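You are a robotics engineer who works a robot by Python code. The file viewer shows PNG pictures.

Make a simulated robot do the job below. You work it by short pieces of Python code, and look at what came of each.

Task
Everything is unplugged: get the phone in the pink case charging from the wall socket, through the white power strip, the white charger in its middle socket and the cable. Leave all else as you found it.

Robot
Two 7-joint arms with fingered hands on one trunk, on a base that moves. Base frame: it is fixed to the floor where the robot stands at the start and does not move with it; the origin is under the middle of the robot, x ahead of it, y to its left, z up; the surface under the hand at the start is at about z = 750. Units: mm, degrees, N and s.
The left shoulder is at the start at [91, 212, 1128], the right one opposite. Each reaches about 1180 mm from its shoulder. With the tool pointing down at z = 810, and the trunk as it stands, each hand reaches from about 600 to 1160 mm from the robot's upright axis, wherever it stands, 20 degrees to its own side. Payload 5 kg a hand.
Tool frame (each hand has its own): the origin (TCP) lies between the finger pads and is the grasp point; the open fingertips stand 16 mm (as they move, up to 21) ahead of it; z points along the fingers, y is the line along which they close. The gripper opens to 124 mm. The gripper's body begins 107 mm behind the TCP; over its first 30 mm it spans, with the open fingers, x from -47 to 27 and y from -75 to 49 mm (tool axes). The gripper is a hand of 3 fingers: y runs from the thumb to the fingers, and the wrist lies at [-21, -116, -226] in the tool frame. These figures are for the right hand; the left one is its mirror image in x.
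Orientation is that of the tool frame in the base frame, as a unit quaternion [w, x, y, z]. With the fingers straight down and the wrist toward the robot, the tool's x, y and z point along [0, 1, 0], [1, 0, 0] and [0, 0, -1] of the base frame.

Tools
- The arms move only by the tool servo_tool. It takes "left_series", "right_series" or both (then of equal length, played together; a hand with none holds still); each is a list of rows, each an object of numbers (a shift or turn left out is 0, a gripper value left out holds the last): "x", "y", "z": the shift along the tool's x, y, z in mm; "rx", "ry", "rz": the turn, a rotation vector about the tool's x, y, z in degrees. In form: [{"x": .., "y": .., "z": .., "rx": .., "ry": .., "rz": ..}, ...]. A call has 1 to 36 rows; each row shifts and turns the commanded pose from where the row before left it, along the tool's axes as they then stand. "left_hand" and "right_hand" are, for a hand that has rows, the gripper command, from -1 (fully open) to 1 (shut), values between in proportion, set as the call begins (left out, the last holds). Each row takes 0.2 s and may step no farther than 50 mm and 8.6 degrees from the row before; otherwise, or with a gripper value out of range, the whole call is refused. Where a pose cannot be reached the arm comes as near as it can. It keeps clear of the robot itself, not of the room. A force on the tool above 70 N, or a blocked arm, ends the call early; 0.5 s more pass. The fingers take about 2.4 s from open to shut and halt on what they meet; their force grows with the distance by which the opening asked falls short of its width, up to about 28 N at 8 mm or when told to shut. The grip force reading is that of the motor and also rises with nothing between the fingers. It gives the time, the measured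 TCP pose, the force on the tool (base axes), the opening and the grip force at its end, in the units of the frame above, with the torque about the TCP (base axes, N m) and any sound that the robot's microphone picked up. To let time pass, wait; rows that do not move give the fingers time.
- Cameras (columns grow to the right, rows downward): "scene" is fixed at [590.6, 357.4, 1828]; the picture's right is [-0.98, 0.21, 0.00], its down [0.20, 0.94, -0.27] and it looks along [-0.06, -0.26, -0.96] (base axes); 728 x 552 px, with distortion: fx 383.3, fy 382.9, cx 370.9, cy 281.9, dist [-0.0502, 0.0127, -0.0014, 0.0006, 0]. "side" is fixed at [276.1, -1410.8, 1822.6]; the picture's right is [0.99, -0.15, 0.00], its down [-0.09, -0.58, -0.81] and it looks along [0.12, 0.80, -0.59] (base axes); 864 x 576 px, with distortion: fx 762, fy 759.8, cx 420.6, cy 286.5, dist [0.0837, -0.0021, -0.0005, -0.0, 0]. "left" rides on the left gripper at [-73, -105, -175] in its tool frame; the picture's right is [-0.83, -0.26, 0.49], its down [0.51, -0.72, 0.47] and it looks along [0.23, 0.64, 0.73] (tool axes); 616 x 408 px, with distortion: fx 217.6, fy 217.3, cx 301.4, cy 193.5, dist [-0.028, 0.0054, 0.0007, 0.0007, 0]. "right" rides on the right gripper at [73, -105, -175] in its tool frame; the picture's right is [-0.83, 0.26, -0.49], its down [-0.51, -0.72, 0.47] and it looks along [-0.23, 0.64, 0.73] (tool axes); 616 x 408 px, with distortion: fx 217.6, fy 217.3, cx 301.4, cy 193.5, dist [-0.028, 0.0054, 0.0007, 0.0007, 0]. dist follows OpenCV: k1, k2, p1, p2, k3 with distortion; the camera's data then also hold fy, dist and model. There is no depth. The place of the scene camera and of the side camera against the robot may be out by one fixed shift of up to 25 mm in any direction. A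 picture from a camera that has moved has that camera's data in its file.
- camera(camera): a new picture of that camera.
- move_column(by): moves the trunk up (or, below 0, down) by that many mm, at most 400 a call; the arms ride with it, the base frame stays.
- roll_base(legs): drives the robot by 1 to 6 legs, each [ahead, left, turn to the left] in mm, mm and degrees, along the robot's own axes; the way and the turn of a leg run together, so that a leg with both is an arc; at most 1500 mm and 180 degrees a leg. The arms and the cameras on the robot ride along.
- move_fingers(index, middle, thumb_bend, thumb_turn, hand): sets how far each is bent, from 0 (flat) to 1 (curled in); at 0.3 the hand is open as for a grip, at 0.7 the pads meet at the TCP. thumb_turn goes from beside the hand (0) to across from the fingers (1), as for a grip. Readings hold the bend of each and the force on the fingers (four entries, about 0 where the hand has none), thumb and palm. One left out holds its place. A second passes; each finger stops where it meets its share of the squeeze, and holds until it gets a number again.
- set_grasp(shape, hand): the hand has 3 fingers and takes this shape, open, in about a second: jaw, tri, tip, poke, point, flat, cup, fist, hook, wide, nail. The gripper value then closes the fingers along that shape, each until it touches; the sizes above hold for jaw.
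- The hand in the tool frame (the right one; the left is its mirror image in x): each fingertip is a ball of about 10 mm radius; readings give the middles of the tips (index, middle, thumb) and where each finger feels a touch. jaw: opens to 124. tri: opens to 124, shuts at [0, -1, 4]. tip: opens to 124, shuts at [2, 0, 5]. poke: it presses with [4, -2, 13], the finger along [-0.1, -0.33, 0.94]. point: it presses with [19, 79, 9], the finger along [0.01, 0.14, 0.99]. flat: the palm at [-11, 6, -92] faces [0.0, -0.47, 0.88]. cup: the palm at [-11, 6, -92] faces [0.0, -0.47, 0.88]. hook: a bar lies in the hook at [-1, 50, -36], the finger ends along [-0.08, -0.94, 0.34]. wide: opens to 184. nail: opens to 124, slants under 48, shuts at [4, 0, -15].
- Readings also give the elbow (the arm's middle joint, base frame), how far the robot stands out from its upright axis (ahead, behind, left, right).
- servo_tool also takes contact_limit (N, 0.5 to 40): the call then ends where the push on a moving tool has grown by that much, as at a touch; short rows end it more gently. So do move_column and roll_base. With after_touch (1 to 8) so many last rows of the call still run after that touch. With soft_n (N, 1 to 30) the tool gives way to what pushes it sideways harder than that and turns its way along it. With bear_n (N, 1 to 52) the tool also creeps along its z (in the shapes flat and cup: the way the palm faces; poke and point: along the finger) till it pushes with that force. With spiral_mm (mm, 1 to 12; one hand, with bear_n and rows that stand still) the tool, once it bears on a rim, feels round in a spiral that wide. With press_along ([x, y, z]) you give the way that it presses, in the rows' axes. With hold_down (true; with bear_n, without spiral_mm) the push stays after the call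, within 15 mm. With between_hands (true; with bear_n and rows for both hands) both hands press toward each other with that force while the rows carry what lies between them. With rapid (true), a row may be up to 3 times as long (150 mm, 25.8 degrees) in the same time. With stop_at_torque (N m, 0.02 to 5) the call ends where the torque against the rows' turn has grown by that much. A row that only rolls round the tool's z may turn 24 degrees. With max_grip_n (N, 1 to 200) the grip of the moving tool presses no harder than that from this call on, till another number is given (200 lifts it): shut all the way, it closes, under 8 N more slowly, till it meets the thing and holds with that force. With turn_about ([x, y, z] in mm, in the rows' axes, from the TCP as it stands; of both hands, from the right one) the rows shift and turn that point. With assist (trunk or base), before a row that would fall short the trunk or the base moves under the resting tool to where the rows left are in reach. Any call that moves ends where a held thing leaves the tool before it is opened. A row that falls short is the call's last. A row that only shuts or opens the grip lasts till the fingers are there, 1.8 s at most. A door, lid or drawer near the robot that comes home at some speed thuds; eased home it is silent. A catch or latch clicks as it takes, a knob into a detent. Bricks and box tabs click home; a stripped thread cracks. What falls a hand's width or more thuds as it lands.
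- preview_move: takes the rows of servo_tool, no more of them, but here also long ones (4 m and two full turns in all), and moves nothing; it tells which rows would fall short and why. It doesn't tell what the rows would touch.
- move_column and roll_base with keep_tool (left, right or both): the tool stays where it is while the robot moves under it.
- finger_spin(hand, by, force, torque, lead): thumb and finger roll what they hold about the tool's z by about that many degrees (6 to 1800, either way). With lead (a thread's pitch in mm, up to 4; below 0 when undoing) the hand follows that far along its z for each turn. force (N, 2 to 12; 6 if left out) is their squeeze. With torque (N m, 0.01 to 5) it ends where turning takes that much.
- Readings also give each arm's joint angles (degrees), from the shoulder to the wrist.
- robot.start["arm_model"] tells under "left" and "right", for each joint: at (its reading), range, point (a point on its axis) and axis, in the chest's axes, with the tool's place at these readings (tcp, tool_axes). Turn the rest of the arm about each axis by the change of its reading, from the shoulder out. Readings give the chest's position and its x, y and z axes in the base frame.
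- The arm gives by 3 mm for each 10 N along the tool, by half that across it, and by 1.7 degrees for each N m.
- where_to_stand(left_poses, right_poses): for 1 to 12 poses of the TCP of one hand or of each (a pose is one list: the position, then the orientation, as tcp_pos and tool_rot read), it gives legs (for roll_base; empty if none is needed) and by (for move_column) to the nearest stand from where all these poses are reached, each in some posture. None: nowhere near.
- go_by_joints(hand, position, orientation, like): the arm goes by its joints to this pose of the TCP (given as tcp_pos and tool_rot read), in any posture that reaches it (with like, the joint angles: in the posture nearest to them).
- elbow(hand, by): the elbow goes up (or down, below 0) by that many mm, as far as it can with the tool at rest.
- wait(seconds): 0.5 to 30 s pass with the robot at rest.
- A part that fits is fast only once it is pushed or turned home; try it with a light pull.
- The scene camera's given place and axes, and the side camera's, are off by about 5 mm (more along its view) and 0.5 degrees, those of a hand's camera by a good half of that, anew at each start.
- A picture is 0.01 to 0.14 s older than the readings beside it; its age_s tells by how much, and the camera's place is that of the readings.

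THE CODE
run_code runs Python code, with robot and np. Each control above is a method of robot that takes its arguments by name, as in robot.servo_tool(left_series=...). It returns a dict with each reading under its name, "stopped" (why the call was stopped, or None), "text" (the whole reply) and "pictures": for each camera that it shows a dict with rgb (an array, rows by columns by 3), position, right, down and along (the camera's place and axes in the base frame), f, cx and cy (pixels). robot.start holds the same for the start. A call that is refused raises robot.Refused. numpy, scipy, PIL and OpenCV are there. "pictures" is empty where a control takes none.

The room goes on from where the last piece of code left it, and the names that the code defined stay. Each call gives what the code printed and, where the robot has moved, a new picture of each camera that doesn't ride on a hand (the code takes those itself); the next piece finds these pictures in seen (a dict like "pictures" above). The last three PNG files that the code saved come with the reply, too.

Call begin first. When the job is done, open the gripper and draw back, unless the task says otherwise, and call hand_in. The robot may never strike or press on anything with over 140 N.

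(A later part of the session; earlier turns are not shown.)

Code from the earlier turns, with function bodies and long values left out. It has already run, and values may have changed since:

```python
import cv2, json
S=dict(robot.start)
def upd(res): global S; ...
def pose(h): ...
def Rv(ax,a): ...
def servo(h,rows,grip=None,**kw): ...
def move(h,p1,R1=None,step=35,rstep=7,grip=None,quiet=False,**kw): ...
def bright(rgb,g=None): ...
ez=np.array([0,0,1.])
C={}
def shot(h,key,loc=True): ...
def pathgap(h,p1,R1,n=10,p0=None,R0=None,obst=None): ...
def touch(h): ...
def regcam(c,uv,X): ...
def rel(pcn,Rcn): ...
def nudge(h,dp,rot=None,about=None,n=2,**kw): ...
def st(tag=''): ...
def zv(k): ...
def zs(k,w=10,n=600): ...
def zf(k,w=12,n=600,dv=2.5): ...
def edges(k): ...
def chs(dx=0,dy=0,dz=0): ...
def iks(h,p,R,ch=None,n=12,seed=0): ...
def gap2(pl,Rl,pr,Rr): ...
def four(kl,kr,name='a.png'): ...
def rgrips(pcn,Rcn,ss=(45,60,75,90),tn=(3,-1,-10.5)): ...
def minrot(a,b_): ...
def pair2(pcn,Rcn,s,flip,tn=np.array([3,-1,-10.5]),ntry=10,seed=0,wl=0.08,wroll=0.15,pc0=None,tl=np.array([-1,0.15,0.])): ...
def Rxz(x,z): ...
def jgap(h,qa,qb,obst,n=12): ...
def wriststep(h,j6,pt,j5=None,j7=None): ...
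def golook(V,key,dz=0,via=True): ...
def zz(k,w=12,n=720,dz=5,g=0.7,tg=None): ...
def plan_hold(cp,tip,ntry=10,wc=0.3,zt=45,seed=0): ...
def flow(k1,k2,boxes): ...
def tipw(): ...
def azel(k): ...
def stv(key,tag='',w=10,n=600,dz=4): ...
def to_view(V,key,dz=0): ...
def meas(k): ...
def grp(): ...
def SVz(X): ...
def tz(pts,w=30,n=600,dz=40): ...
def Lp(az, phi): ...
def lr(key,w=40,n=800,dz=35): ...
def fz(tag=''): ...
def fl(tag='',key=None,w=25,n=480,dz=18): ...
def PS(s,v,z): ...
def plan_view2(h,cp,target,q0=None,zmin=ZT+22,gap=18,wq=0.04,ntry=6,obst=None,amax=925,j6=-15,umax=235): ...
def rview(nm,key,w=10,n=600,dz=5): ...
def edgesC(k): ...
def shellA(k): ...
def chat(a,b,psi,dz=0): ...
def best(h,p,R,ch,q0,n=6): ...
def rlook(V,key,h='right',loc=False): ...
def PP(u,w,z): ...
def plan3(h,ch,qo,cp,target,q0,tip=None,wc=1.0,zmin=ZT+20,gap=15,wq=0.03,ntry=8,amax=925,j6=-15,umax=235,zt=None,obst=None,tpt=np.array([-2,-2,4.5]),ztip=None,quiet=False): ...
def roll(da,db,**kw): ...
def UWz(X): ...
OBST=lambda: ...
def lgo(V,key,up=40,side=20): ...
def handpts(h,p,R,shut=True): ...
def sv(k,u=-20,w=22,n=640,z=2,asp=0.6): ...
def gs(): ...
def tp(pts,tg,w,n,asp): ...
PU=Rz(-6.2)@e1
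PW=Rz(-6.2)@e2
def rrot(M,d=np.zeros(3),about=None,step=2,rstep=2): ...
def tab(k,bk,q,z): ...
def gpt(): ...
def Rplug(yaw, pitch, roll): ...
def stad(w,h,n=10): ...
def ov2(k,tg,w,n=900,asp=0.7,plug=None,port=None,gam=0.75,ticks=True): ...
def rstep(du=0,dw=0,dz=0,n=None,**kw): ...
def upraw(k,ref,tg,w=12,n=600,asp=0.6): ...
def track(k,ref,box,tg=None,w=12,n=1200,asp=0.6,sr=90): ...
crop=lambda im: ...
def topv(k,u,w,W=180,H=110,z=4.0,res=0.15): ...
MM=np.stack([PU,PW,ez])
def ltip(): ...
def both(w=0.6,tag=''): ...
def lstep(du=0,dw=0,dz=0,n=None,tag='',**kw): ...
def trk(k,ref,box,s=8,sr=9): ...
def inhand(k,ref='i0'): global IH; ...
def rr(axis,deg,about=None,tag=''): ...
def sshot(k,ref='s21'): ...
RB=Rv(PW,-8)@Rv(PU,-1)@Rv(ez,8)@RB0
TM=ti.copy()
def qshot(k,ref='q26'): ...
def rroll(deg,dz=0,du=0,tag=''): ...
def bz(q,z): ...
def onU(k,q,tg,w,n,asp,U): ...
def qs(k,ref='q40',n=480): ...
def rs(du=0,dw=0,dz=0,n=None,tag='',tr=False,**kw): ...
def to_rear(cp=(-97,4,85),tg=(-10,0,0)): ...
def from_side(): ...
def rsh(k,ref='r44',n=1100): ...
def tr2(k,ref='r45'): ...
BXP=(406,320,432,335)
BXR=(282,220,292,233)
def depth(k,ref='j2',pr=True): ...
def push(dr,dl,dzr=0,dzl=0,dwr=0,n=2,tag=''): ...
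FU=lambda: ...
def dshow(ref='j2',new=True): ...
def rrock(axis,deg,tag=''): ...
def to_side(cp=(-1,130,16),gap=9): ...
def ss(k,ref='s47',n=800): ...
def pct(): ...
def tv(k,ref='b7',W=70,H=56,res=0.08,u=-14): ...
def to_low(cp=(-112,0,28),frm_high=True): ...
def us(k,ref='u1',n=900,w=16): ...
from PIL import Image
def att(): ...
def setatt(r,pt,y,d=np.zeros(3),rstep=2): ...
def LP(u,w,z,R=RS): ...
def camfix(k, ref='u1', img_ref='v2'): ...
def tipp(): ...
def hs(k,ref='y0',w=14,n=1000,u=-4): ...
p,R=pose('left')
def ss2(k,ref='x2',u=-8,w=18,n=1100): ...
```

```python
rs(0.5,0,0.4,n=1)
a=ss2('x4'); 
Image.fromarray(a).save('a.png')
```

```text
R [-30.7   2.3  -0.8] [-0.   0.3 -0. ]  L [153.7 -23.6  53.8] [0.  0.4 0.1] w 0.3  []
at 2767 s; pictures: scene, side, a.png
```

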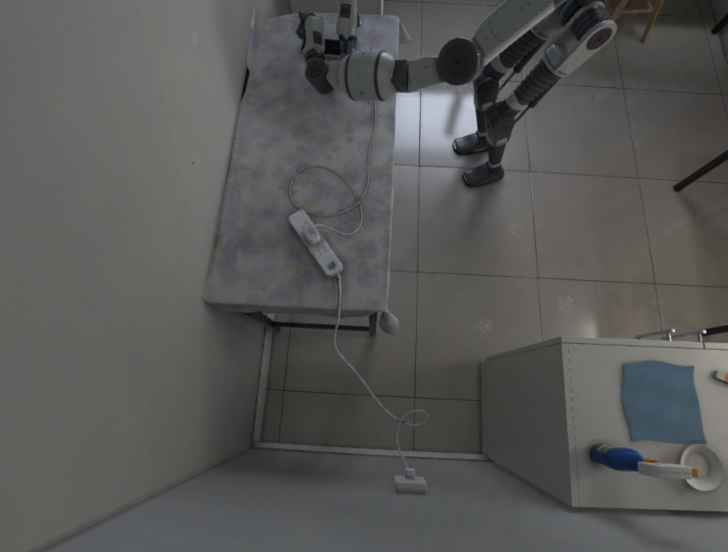

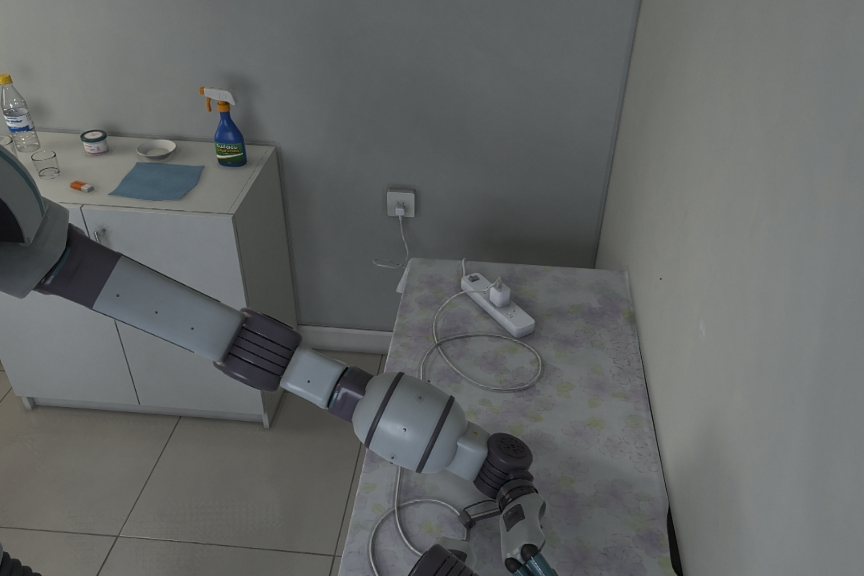

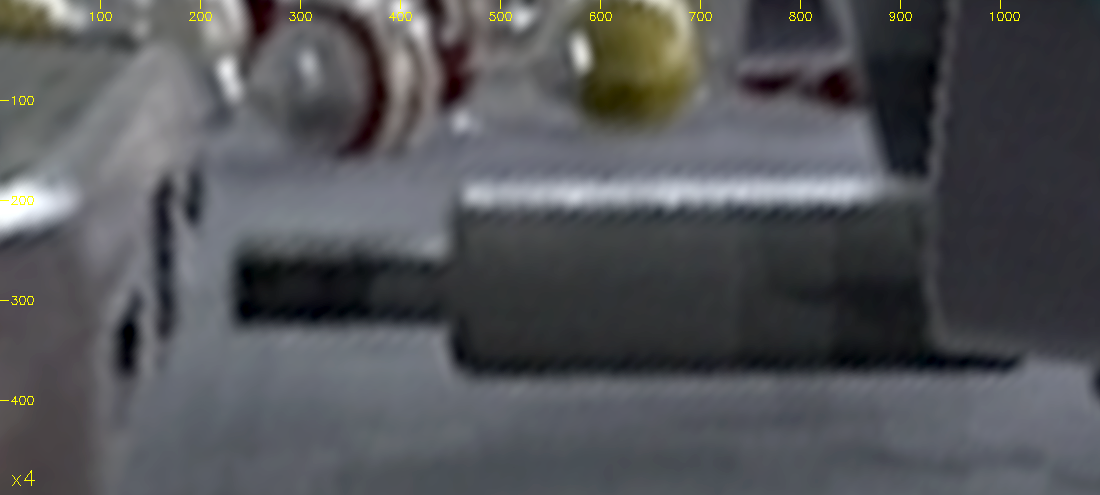

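```python
rs(0.5,0,0.25,n=1)
a=ss2('x5'); 
Image.fromarray(a).save('a.png')
```

```text
R [-29.2   2.8   0.2] [-0.2  0.   0.2]  L [153.8 -23.6  53.8] [ 0.1 -0.1  0.1] w 0.3  []
at 2770 s; pictures: scene, side, a.png
```

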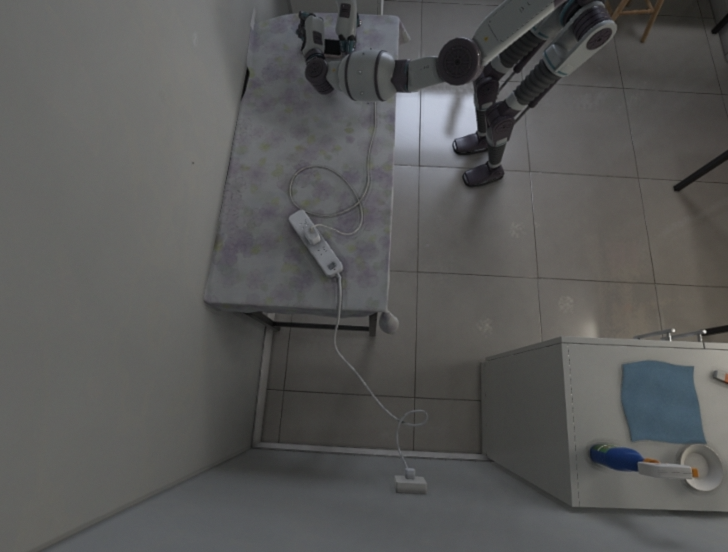

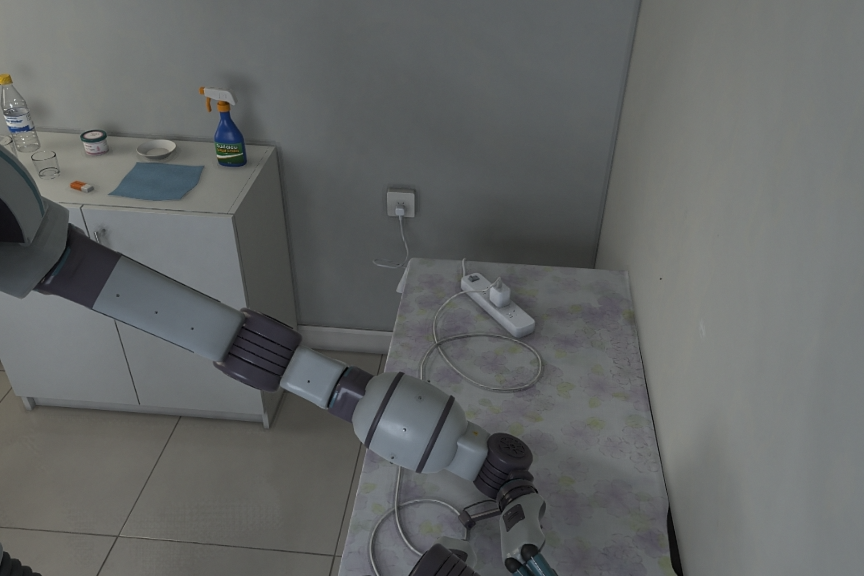

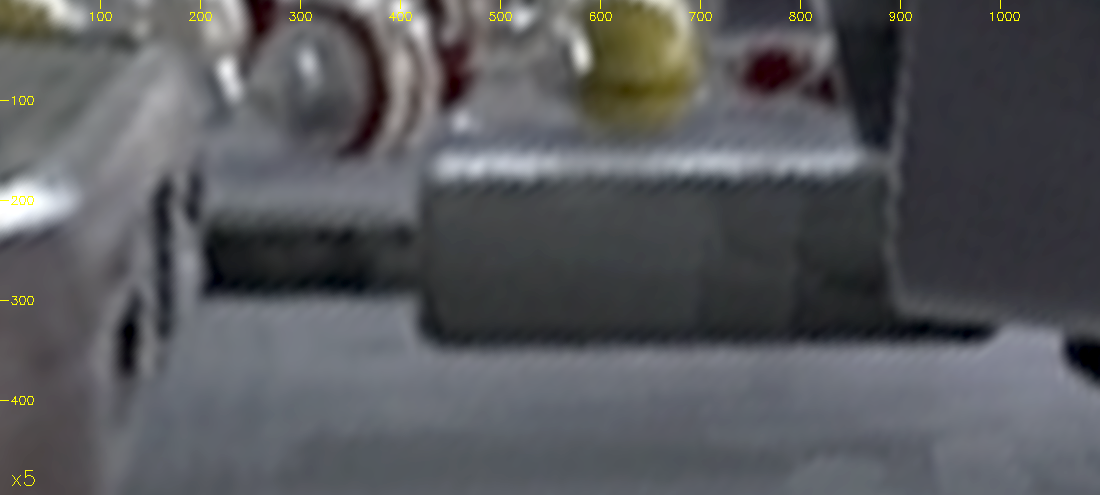

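```python
from scipy.ndimage import gaussian_filter1d as gf
def meas(im):
    g=im.astype(float).mean(2)
    col=gf(g[:,320:390].mean(1),2); d=np.gradient(col); yb=260+np.argmax(d[260:350])
    col=gf(g[:,560:760].mean(1),2); d=np.gradient(col); yb2=yb+25+np.argmax(d[yb+25:yb+80])
    row=gf(g[yb+15:yb+35,:].mean(0),2); d=np.gradient(row); xb=300+np.argmin(d[300:600])
    return (yb-258)/30.6-1.75,(yb2-52-258)/30.6-1.75,(xb-216-165)/30.6
print(meas(a))
for i in range(5):
    e,e2,gp=meas(a); e=(e+e2)/2
    if abs(e)<0.17: break
    p,R=pose('right'); v1=R.T@(-2.0*PU+0.8*e*ez); v2=R.T@(2.0*PU)
    rows=[dict(zip('xyz',map(float,v1/2)))]*2+[dict(zip('xyz',map(float,v2/2)))]*2
    servo('right',rows); both(); a=ss2('x6'); print(np.round(meas(a),2))
Image.fromarray(a).save('a.png')
```

```text
(np.float64(-0.5408496732026145), np.float64(-0.5735294117647058), np.float64(1.2091503267973855))
 R [-28.8   2.5  -1.2] [-0.2 -0.2 -0.2]  L [153.8 -23.6  53.8] [0.1 0.3 0.1] w 0.3  []
[0.5  0.47 1.14]
 R [-29.1   1.6  -0.8] [-0.   0.1 -0.3]  L [153.8 -23.6  53.8] [-0.2  0.1 -0.2] w 0.3  []
[-0.28 -0.31  1.83]
 R [-29.    1.5  -1.2] [-0.2 -0.  -0.3]  L [153.8 -23.6  53.8] [0.3 0.  0.4] w 0.3  []
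[0.15 0.11 1.73]
at 2781 s; pictures: scene, side, a.png
```

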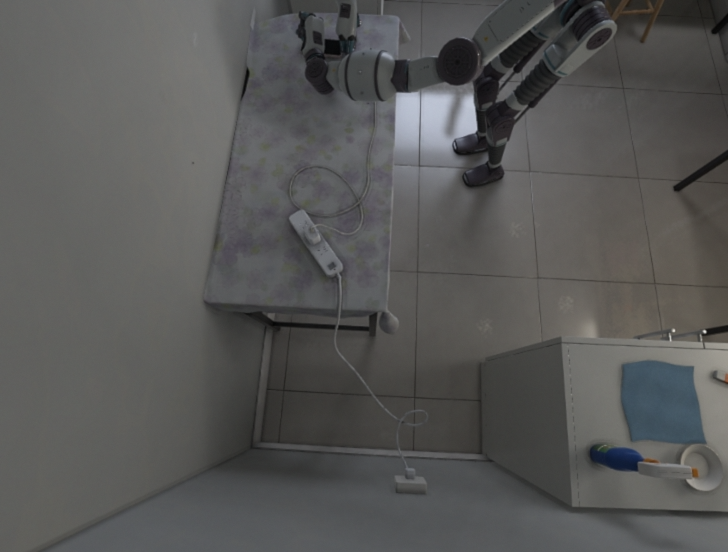

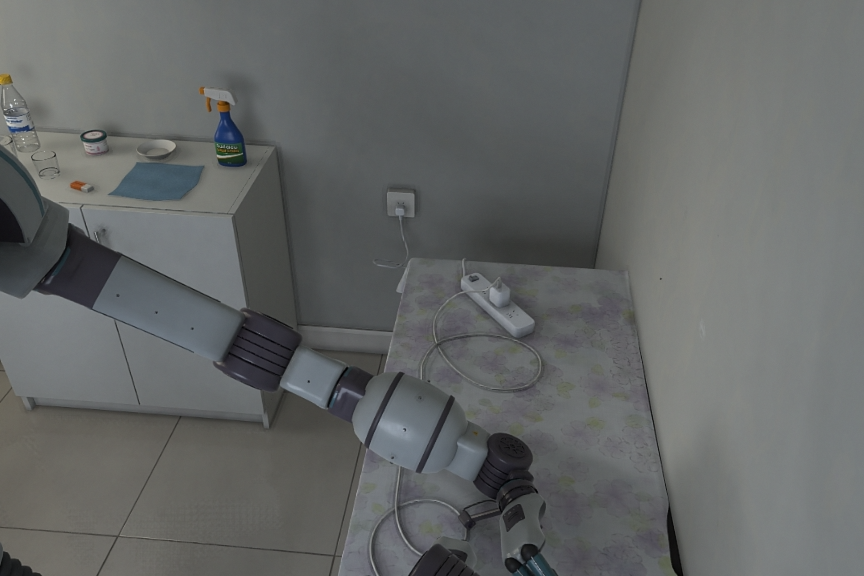

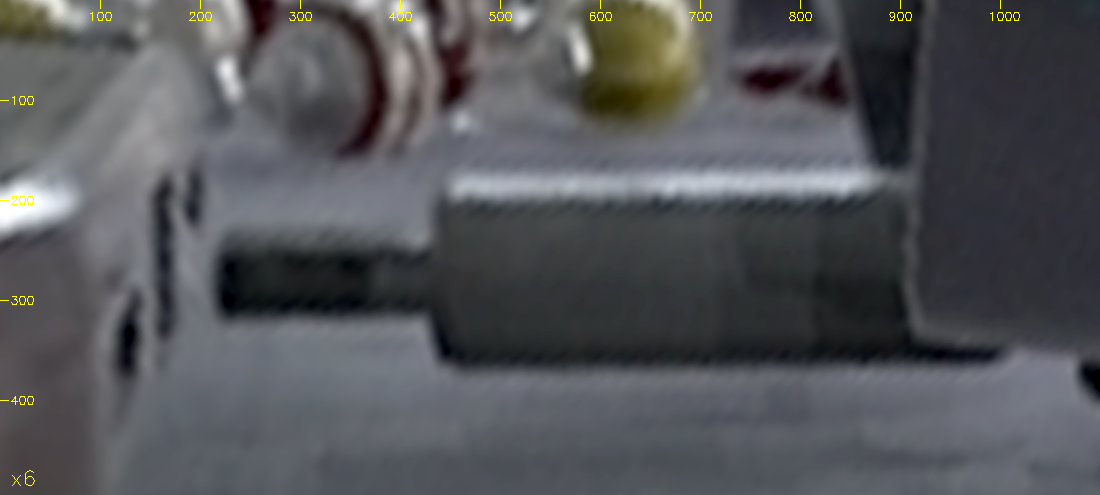

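```python
ims=[]
for i in range(2):
    rs(1.3,0,0.03,n=2); a=ss2('x7%d'%i); print(np.round(meas(a),2)); ims.append(a)
Image.fromarray(np.vstack(ims)).save('a.png'); gs()
```

```text
R [-28.1   2.   -0.5] [-0.7 -0.2  0.3]  L [153.7 -23.6  53.9] [ 0.3 -0.1 -0. ] w 0.3  []
[-0.12 -0.12  0.65]
 R [-28.4   3.   -0.2] [-0.7 -0.2  0. ]  L [153.7 -23.6  53.9] [-0.1 -0.1 -0.2] w 0.3  []
[ 0.11  0.11 -0.42]
  grip 13.1 11.6 16.0 [6.2, 8.6, -13.8] [2.7, -10.1, -16.7] ['right_touch: [[2.2, 0.2, -8.6], -, [1.5, -3.7, -9.0]]']
at 2787 s; pictures: scene, side, a.png
```

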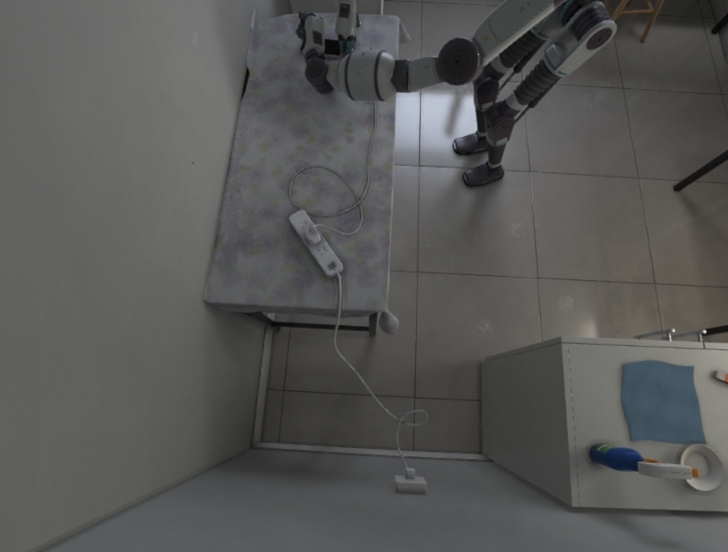

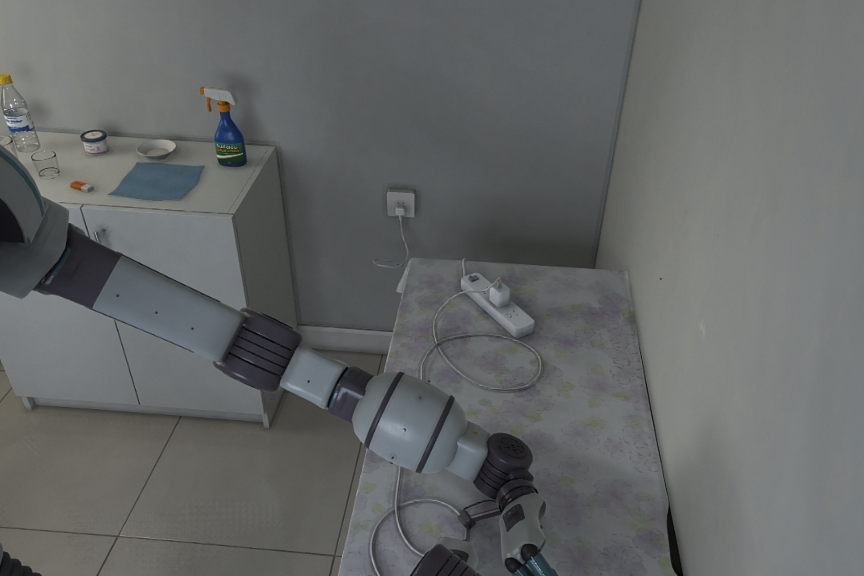

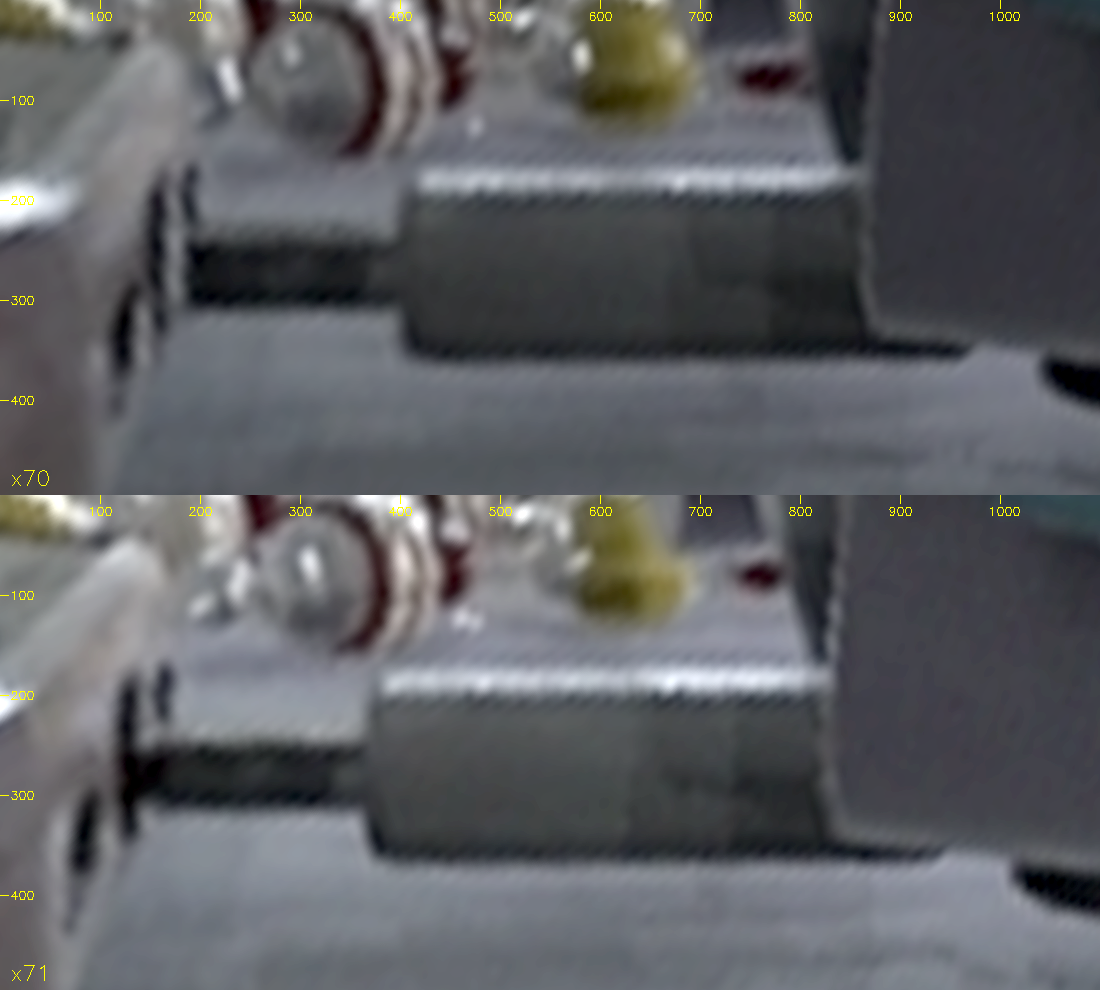

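```python
from_side()
pB=PP(170,-1,9)-RB@TM
assert pathgap('left',pB+40*ez,RB)>10
move('left',pB+40*ez,RB,step=25,rstep=6,quiet=True); move('left',pB,RB,step=10,quiet=True); both()
z=UWz(ltip())[2]; lstep(0,0,6.3-z,n=2)
shot('left','b8',loc=False); shot('right','j3',loc=False)
Image.fromarray(cv2.resize(bright(C['b8']['rgb']),None,fx=2,fy=2,interpolation=cv2.INTER_CUBIC)).save('a.png')
Image.fromarray(cv2.resize(bright(C['j3']['rgb']),None,fx=2,fy=2,interpolation=cv2.INTER_CUBIC)).save('b.png')
print(UWz(C['b8']['position']),BXP,BXR)
```

```text
path gap 43 zmin 789 amax 810 rot 57
 R [-28.3   2.7  -0.3] [-0.4  0.2 -0.1]  L [170.4  -1.2   9.7] [ 0.3 -0.4 -0. ] w 0.3  []
 R [-28.3   2.7  -0.3] [-0.4  0.   0.3]  L [169.7  -1.4   6.4] [0.2 0.1 0.4] w 0.3  []
[ 60.1 100.4 170. ] (406, 320, 432, 335) (282, 220, 292, 233)
at 2797 s; pictures: scene, side, a.png, b.png
```

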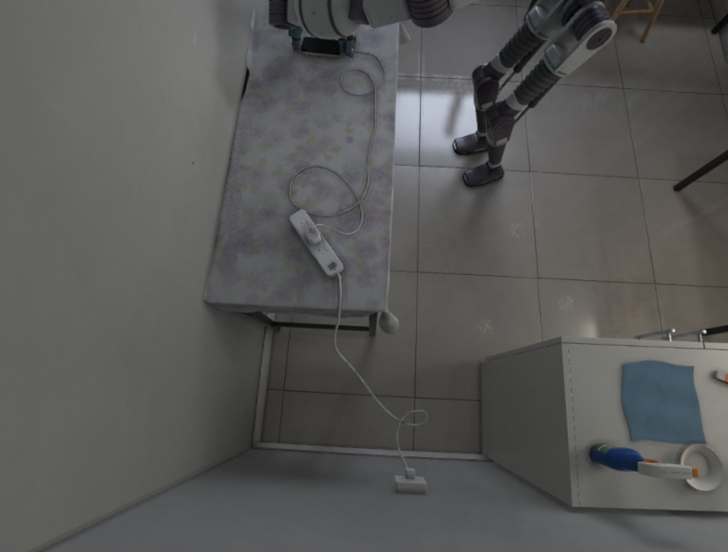

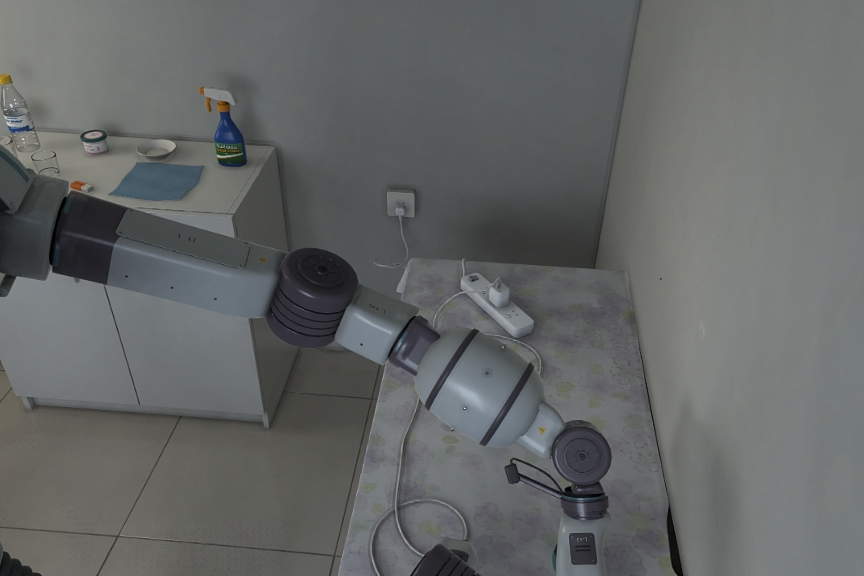

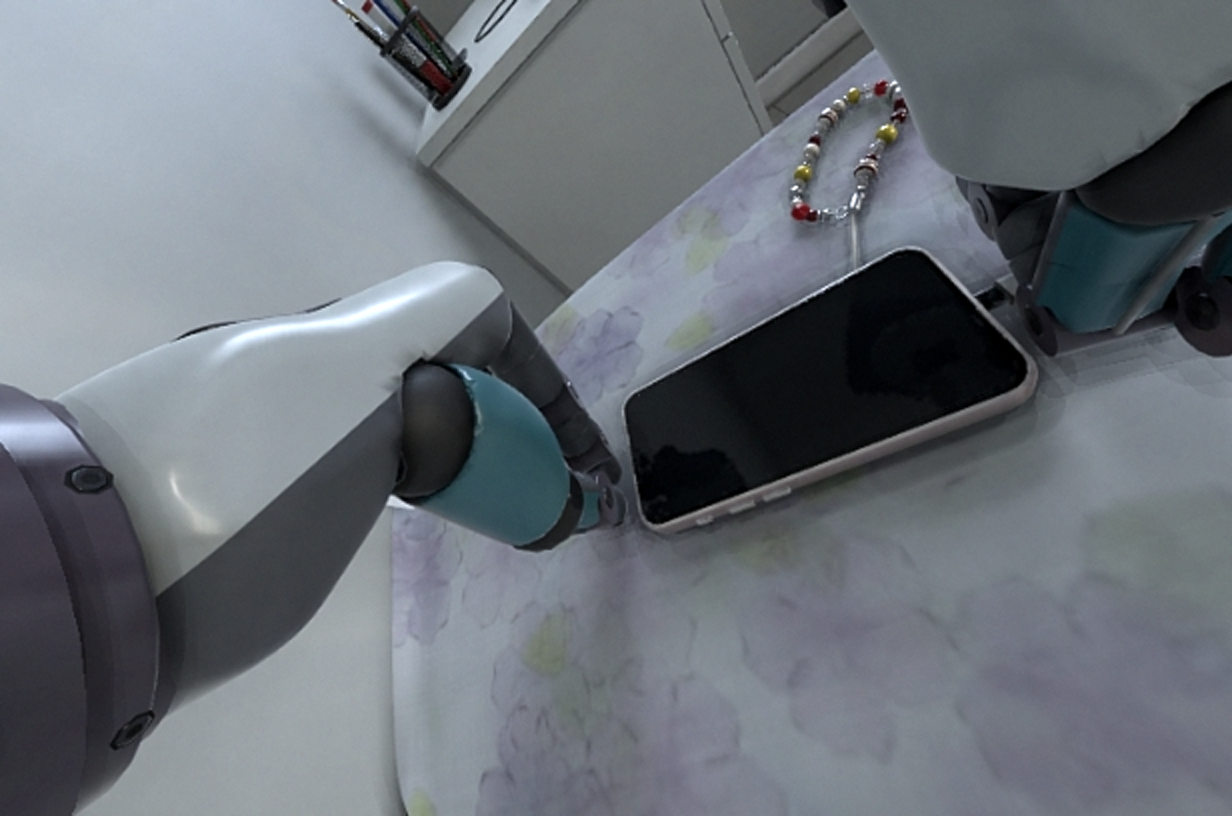

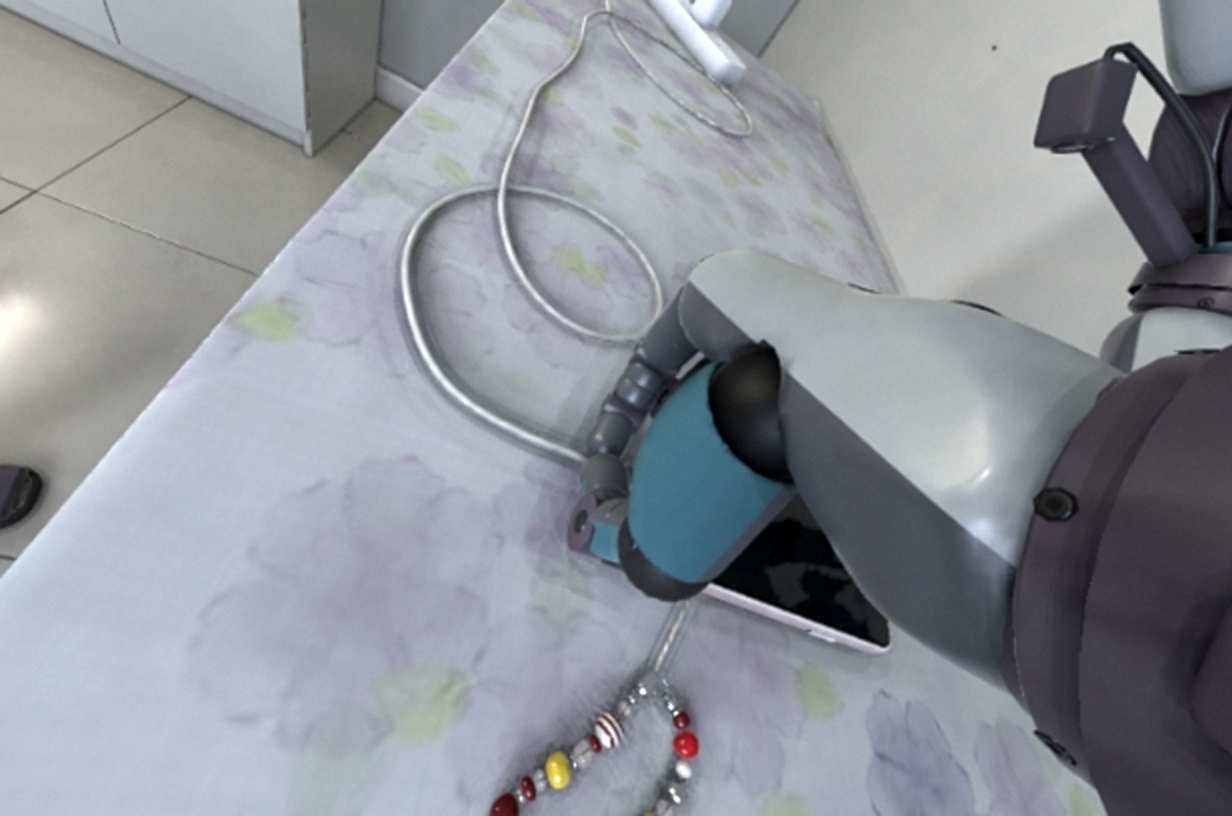

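```python
lstep(-4,0,0,n=3)
for i in range(6):
    if (MM@np.array(S['left_mean force']))[0]>1.0: break
    lstep(-1.2,0,0,n=1)
shot('left','b8',loc=False)
def tv2(k,ref='b8',u=-6,W=44,H=30,res=0.06):
    c=shot('left',k,loc=False); C[k]=dict(C[ref],rgb=c['rgb']); im=topv(k,u,1,W=W,H=H,z=0,res=res); im=np.ascontiguousarray((255*(im/255.)**0.6).astype(np.uint8)); cv2.putText(im,k,(10,im.shape[0]-10),0,0.7,(255,255,0),1); return im
T0=tv2('t0'); Image.fromarray(T0).save('a.png'); gs()
```

```text
R [-28.3   2.7  -0.3] [-0.2  0.   0.1]  L [166.5   0.7   6.2] [0.4 0.1 0. ] w 0.3  []
 R [-28.3   2.7  -0.3] [-0.7  0.2 -0.2]  L [166.6  -1.    6.7] [ 0.   0.7 -0.3] w 0.3  []
 R [-28.3   2.7  -0.4] [-0.7  0.2  0.2]  L [164.3  -0.8   6.7] [ 1.5 -0.   0.3] w 0.3  []
  grip 14.9 12.7 16.4 [6.2, 8.6, -13.8] [3.4, -10.3, -16.0] ['right_touch: [[2.3, 1.0, -7.5], -, [0.8, -1.9, -9.7]]']
at 2804 s; pictures: scene, side, a.png
```

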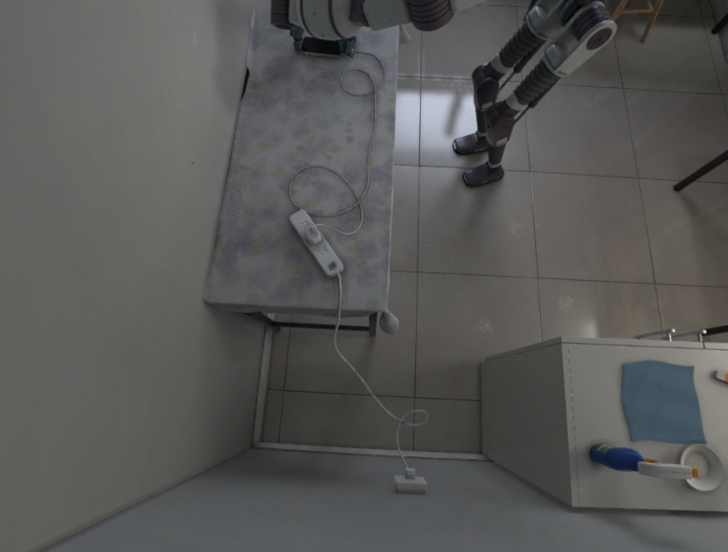

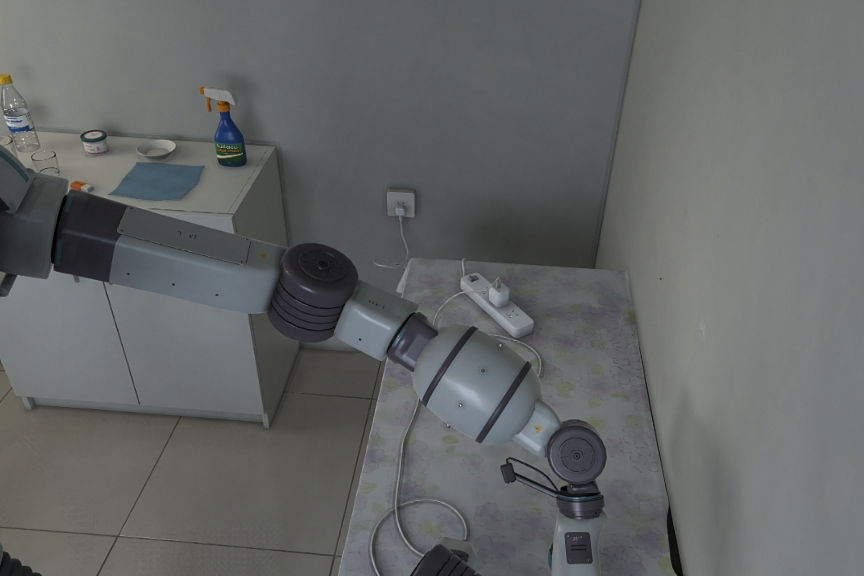

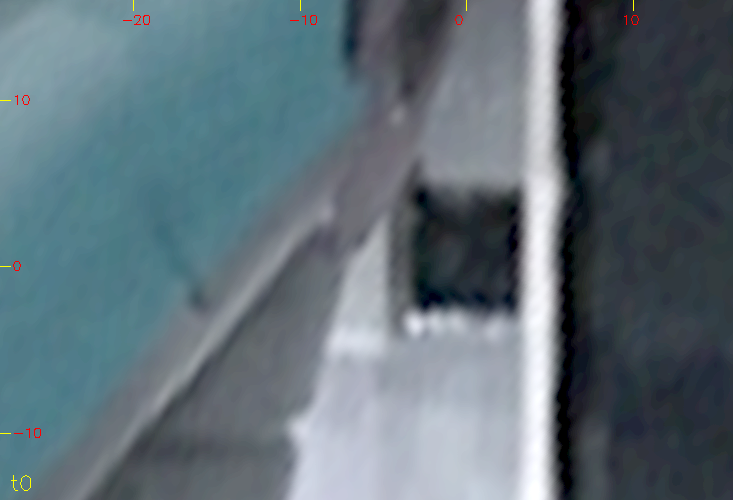

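```python
def psh(dr,dl,dzr=0,dzl=0,dwr=0,n=2,tag=''):
    p,R=pose('right'); v=R.T@(dr*PU+dzr*ez+dwr*PW)/n; p,R=pose('left'); w=R.T@(-dl*PU+dzl*ez)/n
    upd(robot.servo_tool(right_series=[dict(x=float(v[0]),y=float(v[1]),z=float(v[2]))]*n,left_series=[dict(x=float(w[0]),y=float(w[1]),z=float(w[2]))]*n)); both(0.5,tag)
ims=[T0]
for i in range(5):
    psh(0.9,0.7); gs(); ims.append(tv2('t1%d'%i))
    if FU()>7: break
while len(ims)%3: ims.append(np.zeros_like(T0))
Image.fromarray(cv2.resize(np.vstack([np.hstack(ims[i:i+3]) for i in range(0,len(ims),3)]),None,fx=0.8,fy=0.8)).save('a.png')
```

```text
R [-27.2   3.4   0.5] [-2.4 -0.6 -0.4]  L [163.8   0.6   6.3] [2.3 0.2 0.3] w 0.3  []
  grip 15.0 13.0 15.8 [6.2, 8.6, -13.8] [3.4, -10.3, -16.0] ['right_touch: [[1.1, 0.9, -7.6], -, [1.4, -2.9, -8.6]]']
 R [-26.7   2.2  -1.4] [-3.   0.6  0.2]  L [163.9   0.7   6.3] [ 3.   0.3 -0.3] w 0.3  []
  grip 15.0 13.0 16.1 [6.2, 8.6, -13.8] [3.4, -10.3, -16.0] ['right_touch: [[1.8, 0.7, -7.8], -, [1.4, -2.7, -9.1]]']
 R [-26.5   1.6  -1.5] [-5.7  0.4 -0. ]  L [163.5   0.9   6.4] [ 5.2 -0.1  0.7] w 0.3  []
  grip 15.4 14.0 15.8 [6.2, 8.6, -13.8] [3.4, -10.3, -16.0] ['right_touch: [[1.5, 0.8, -8.0], -, [1.2, -3.1, -9.0]]']
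 R [-26.6   1.5  -1.5] [-6.   0.5  0.5]  L [163.5   0.9   6.4] [6.  0.2 0.9] w 0.3  []
  grip 15.8 14.4 16.5 [6.2, 8.6, -13.8] [3.4, -10.3, -16.0] ['right_touch: [[1.9, 0.6, -7.9], -, [1.2, -4.3, -8.8]]']
 R [-25.9   2.7  -1.2] [-8.1 -0.2  0.8]  L [163.5   1.    6.4] [ 7.5 -0.1  0.7] w 0.3  []
  grip 16.3 15.9 15.5 [6.2, 8.6, -13.8] [3.4, -10.3, -16.0] ['right_touch: [[2.0, 1.1, -6.5], -, [-0.3, -4.0, -8.9]]']
at 2812 s; pictures: scene, side, a.png
```

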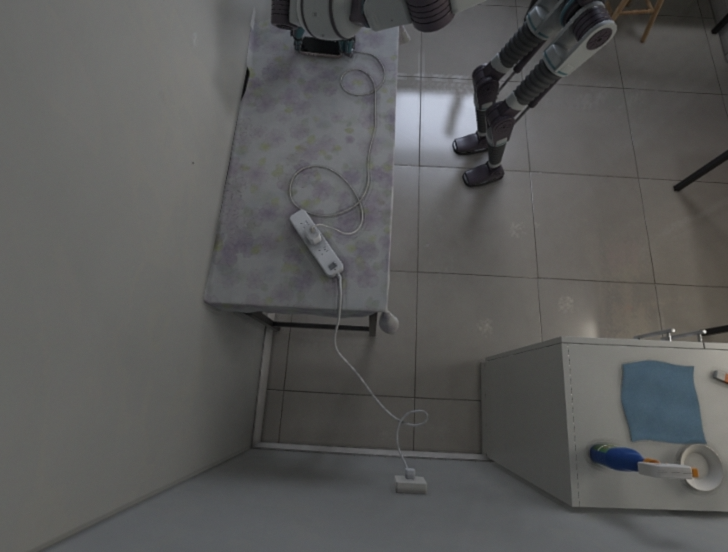

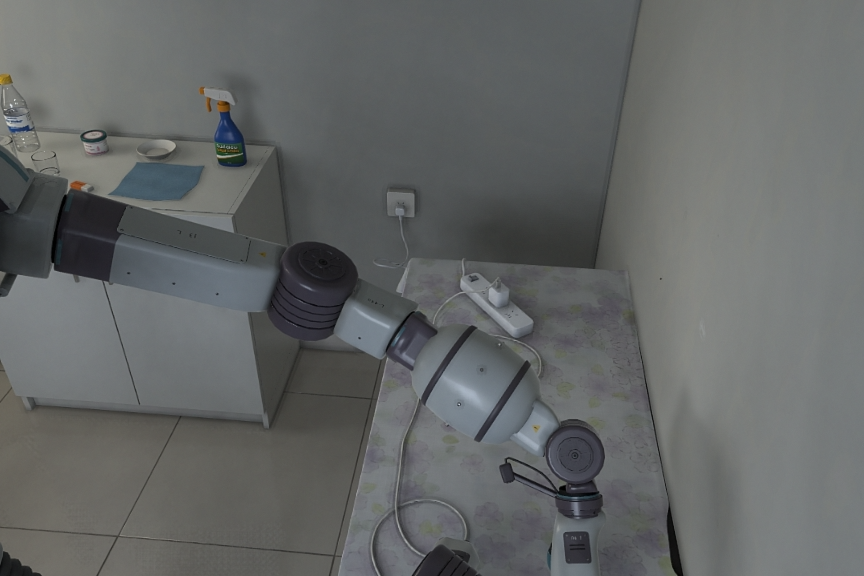

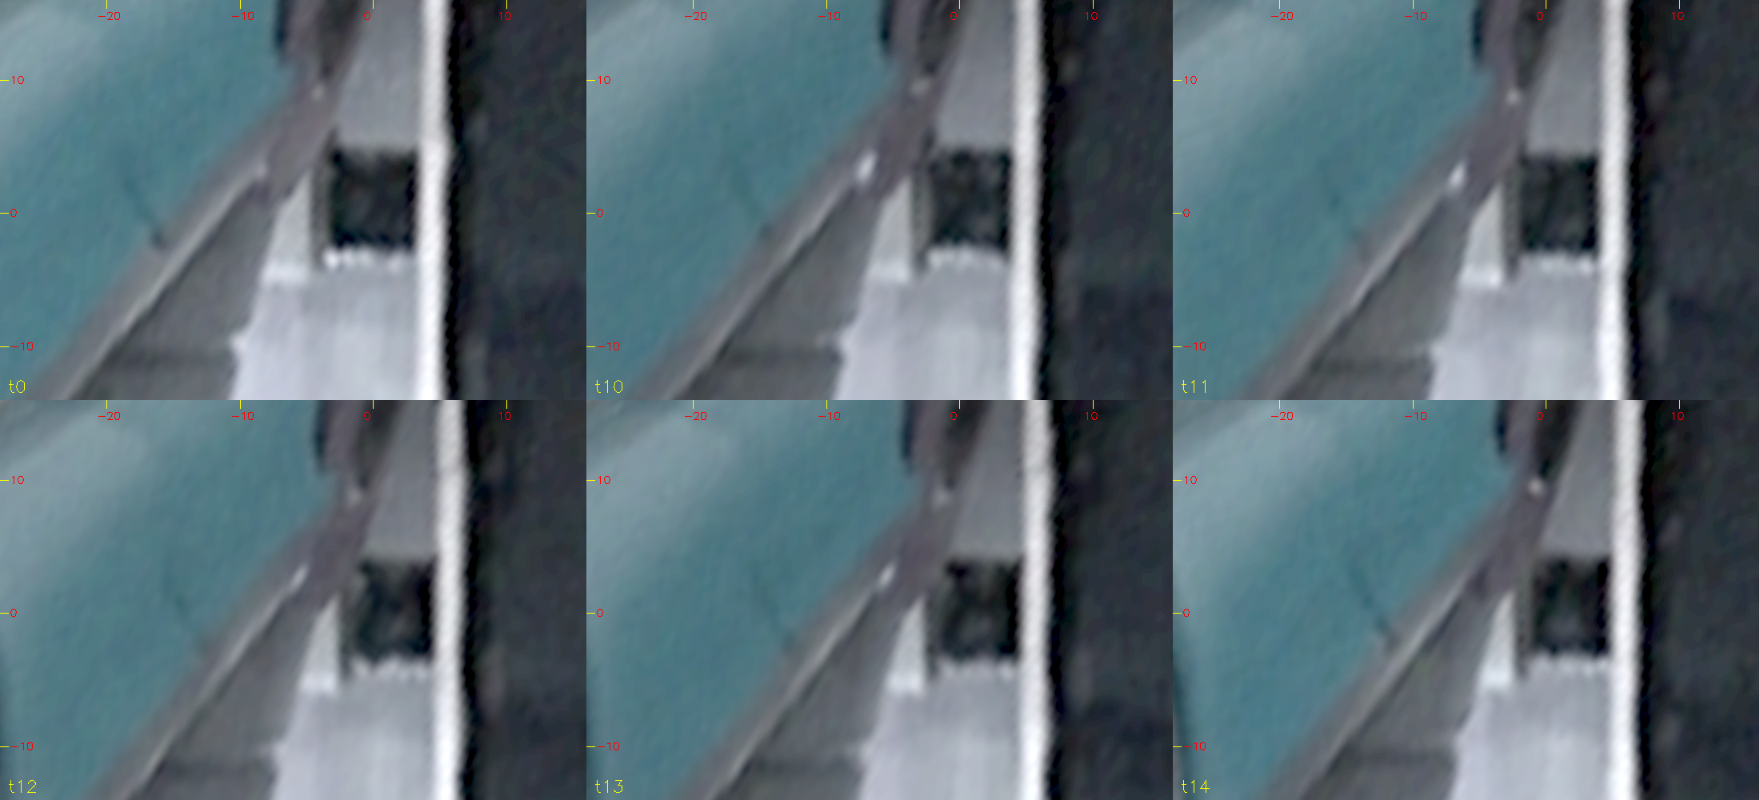

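```python
def gapm(im):
    g=im.astype(float).mean(2)
    r=gf(g[200:290].mean(0),2); d=np.gradient(r); xc=400+np.argmax(d[400:720])
    r2=gf(g[285:325].mean(0),2); d2=np.gradient(r2); lo=max(0,xc-170); xb=lo+np.argmin(d2[lo:xc-3])
    return round((xc-xb)*0.06,2)
def sheet(ims,cols=3,s=0.8):
    ims=list(ims)
    while len(ims)%cols: ims.append(np.zeros_like(ims[0]))
    Image.fromarray(cv2.resize(np.vstack([np.hstack(ims[i:i+cols]) for i in range(0,len(ims),cols)]),None,fx=s,fy=s)).save('a.png')
print([gapm(i) for i in ims])
ims=[]
for i in range(6):
    psh(0.9,0.7); gs(); ims.append(tv2('t2%d'%i)); print('     gap',gapm(ims[-1]))
    if FU()>14.5: break
sheet(ims)
```

```text
[np.float64(8.1), np.float64(7.56), np.float64(7.32), np.float64(7.26), np.float64(7.26), np.float64(7.2)]
 R [-25.9   2.5  -1.3] [-9.8 -0.1  1.3]  L [164.2  -0.6   7.8] [9.8 0.3 0.4] w 0.3  []
  grip 16.5 17.1 15.9 [6.2, 8.6, -13.8] [3.4, -10.3, -16.0] ['right_touch: [[2.1, 0.9, -7.9], -, [-0.2, -3.8, -8.5]]']
     gap 7.32
 R [-25.6   2.6  -1.5] [-11.4  -0.2   1.6]  L [164.2  -0.8   7.9] [11.   0.3  0.5] w 0.3  []
  grip 16.9 18.7 16.8 [6.2, 8.6, -13.8] [3.4, -10.3, -16.0] ['right_touch: [[2.4, 1.0, -7.8], -, [-0.7, -4.1, -8.8]]']
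     gap 7.14
 R [-25.6   2.7  -1.4] [-12.6  -0.5   1.6]  L [163.7  -0.6   8.1] [13.4  0.6  0.2] w 0.3  []
  grip 18.0 19.0 15.7 [6.2, 8.6, -13.8] [3.4, -10.3, -16.0] ['right_touch: [[3.0, 1.6, -8.3], -, [0.0, -4.2, -8.9]]']
     gap 7.2
 R [-25.    3.   -0.3] [-15.    0.5   0.7]  L [163.7  -1.1   8.4] [14.3  0.3 -0.1] w 0.3  []
  grip 18.8 18.8 16.1 [6.0, 8.7, -14.3] [3.4, -10.3, -16.0] ['right_touch: [[3.0, 0.7, -8.2], -, [0.6, -3.6, -9.2]]']
     gap 7.14
at 2819 s; pictures: scene, side, a.png
```

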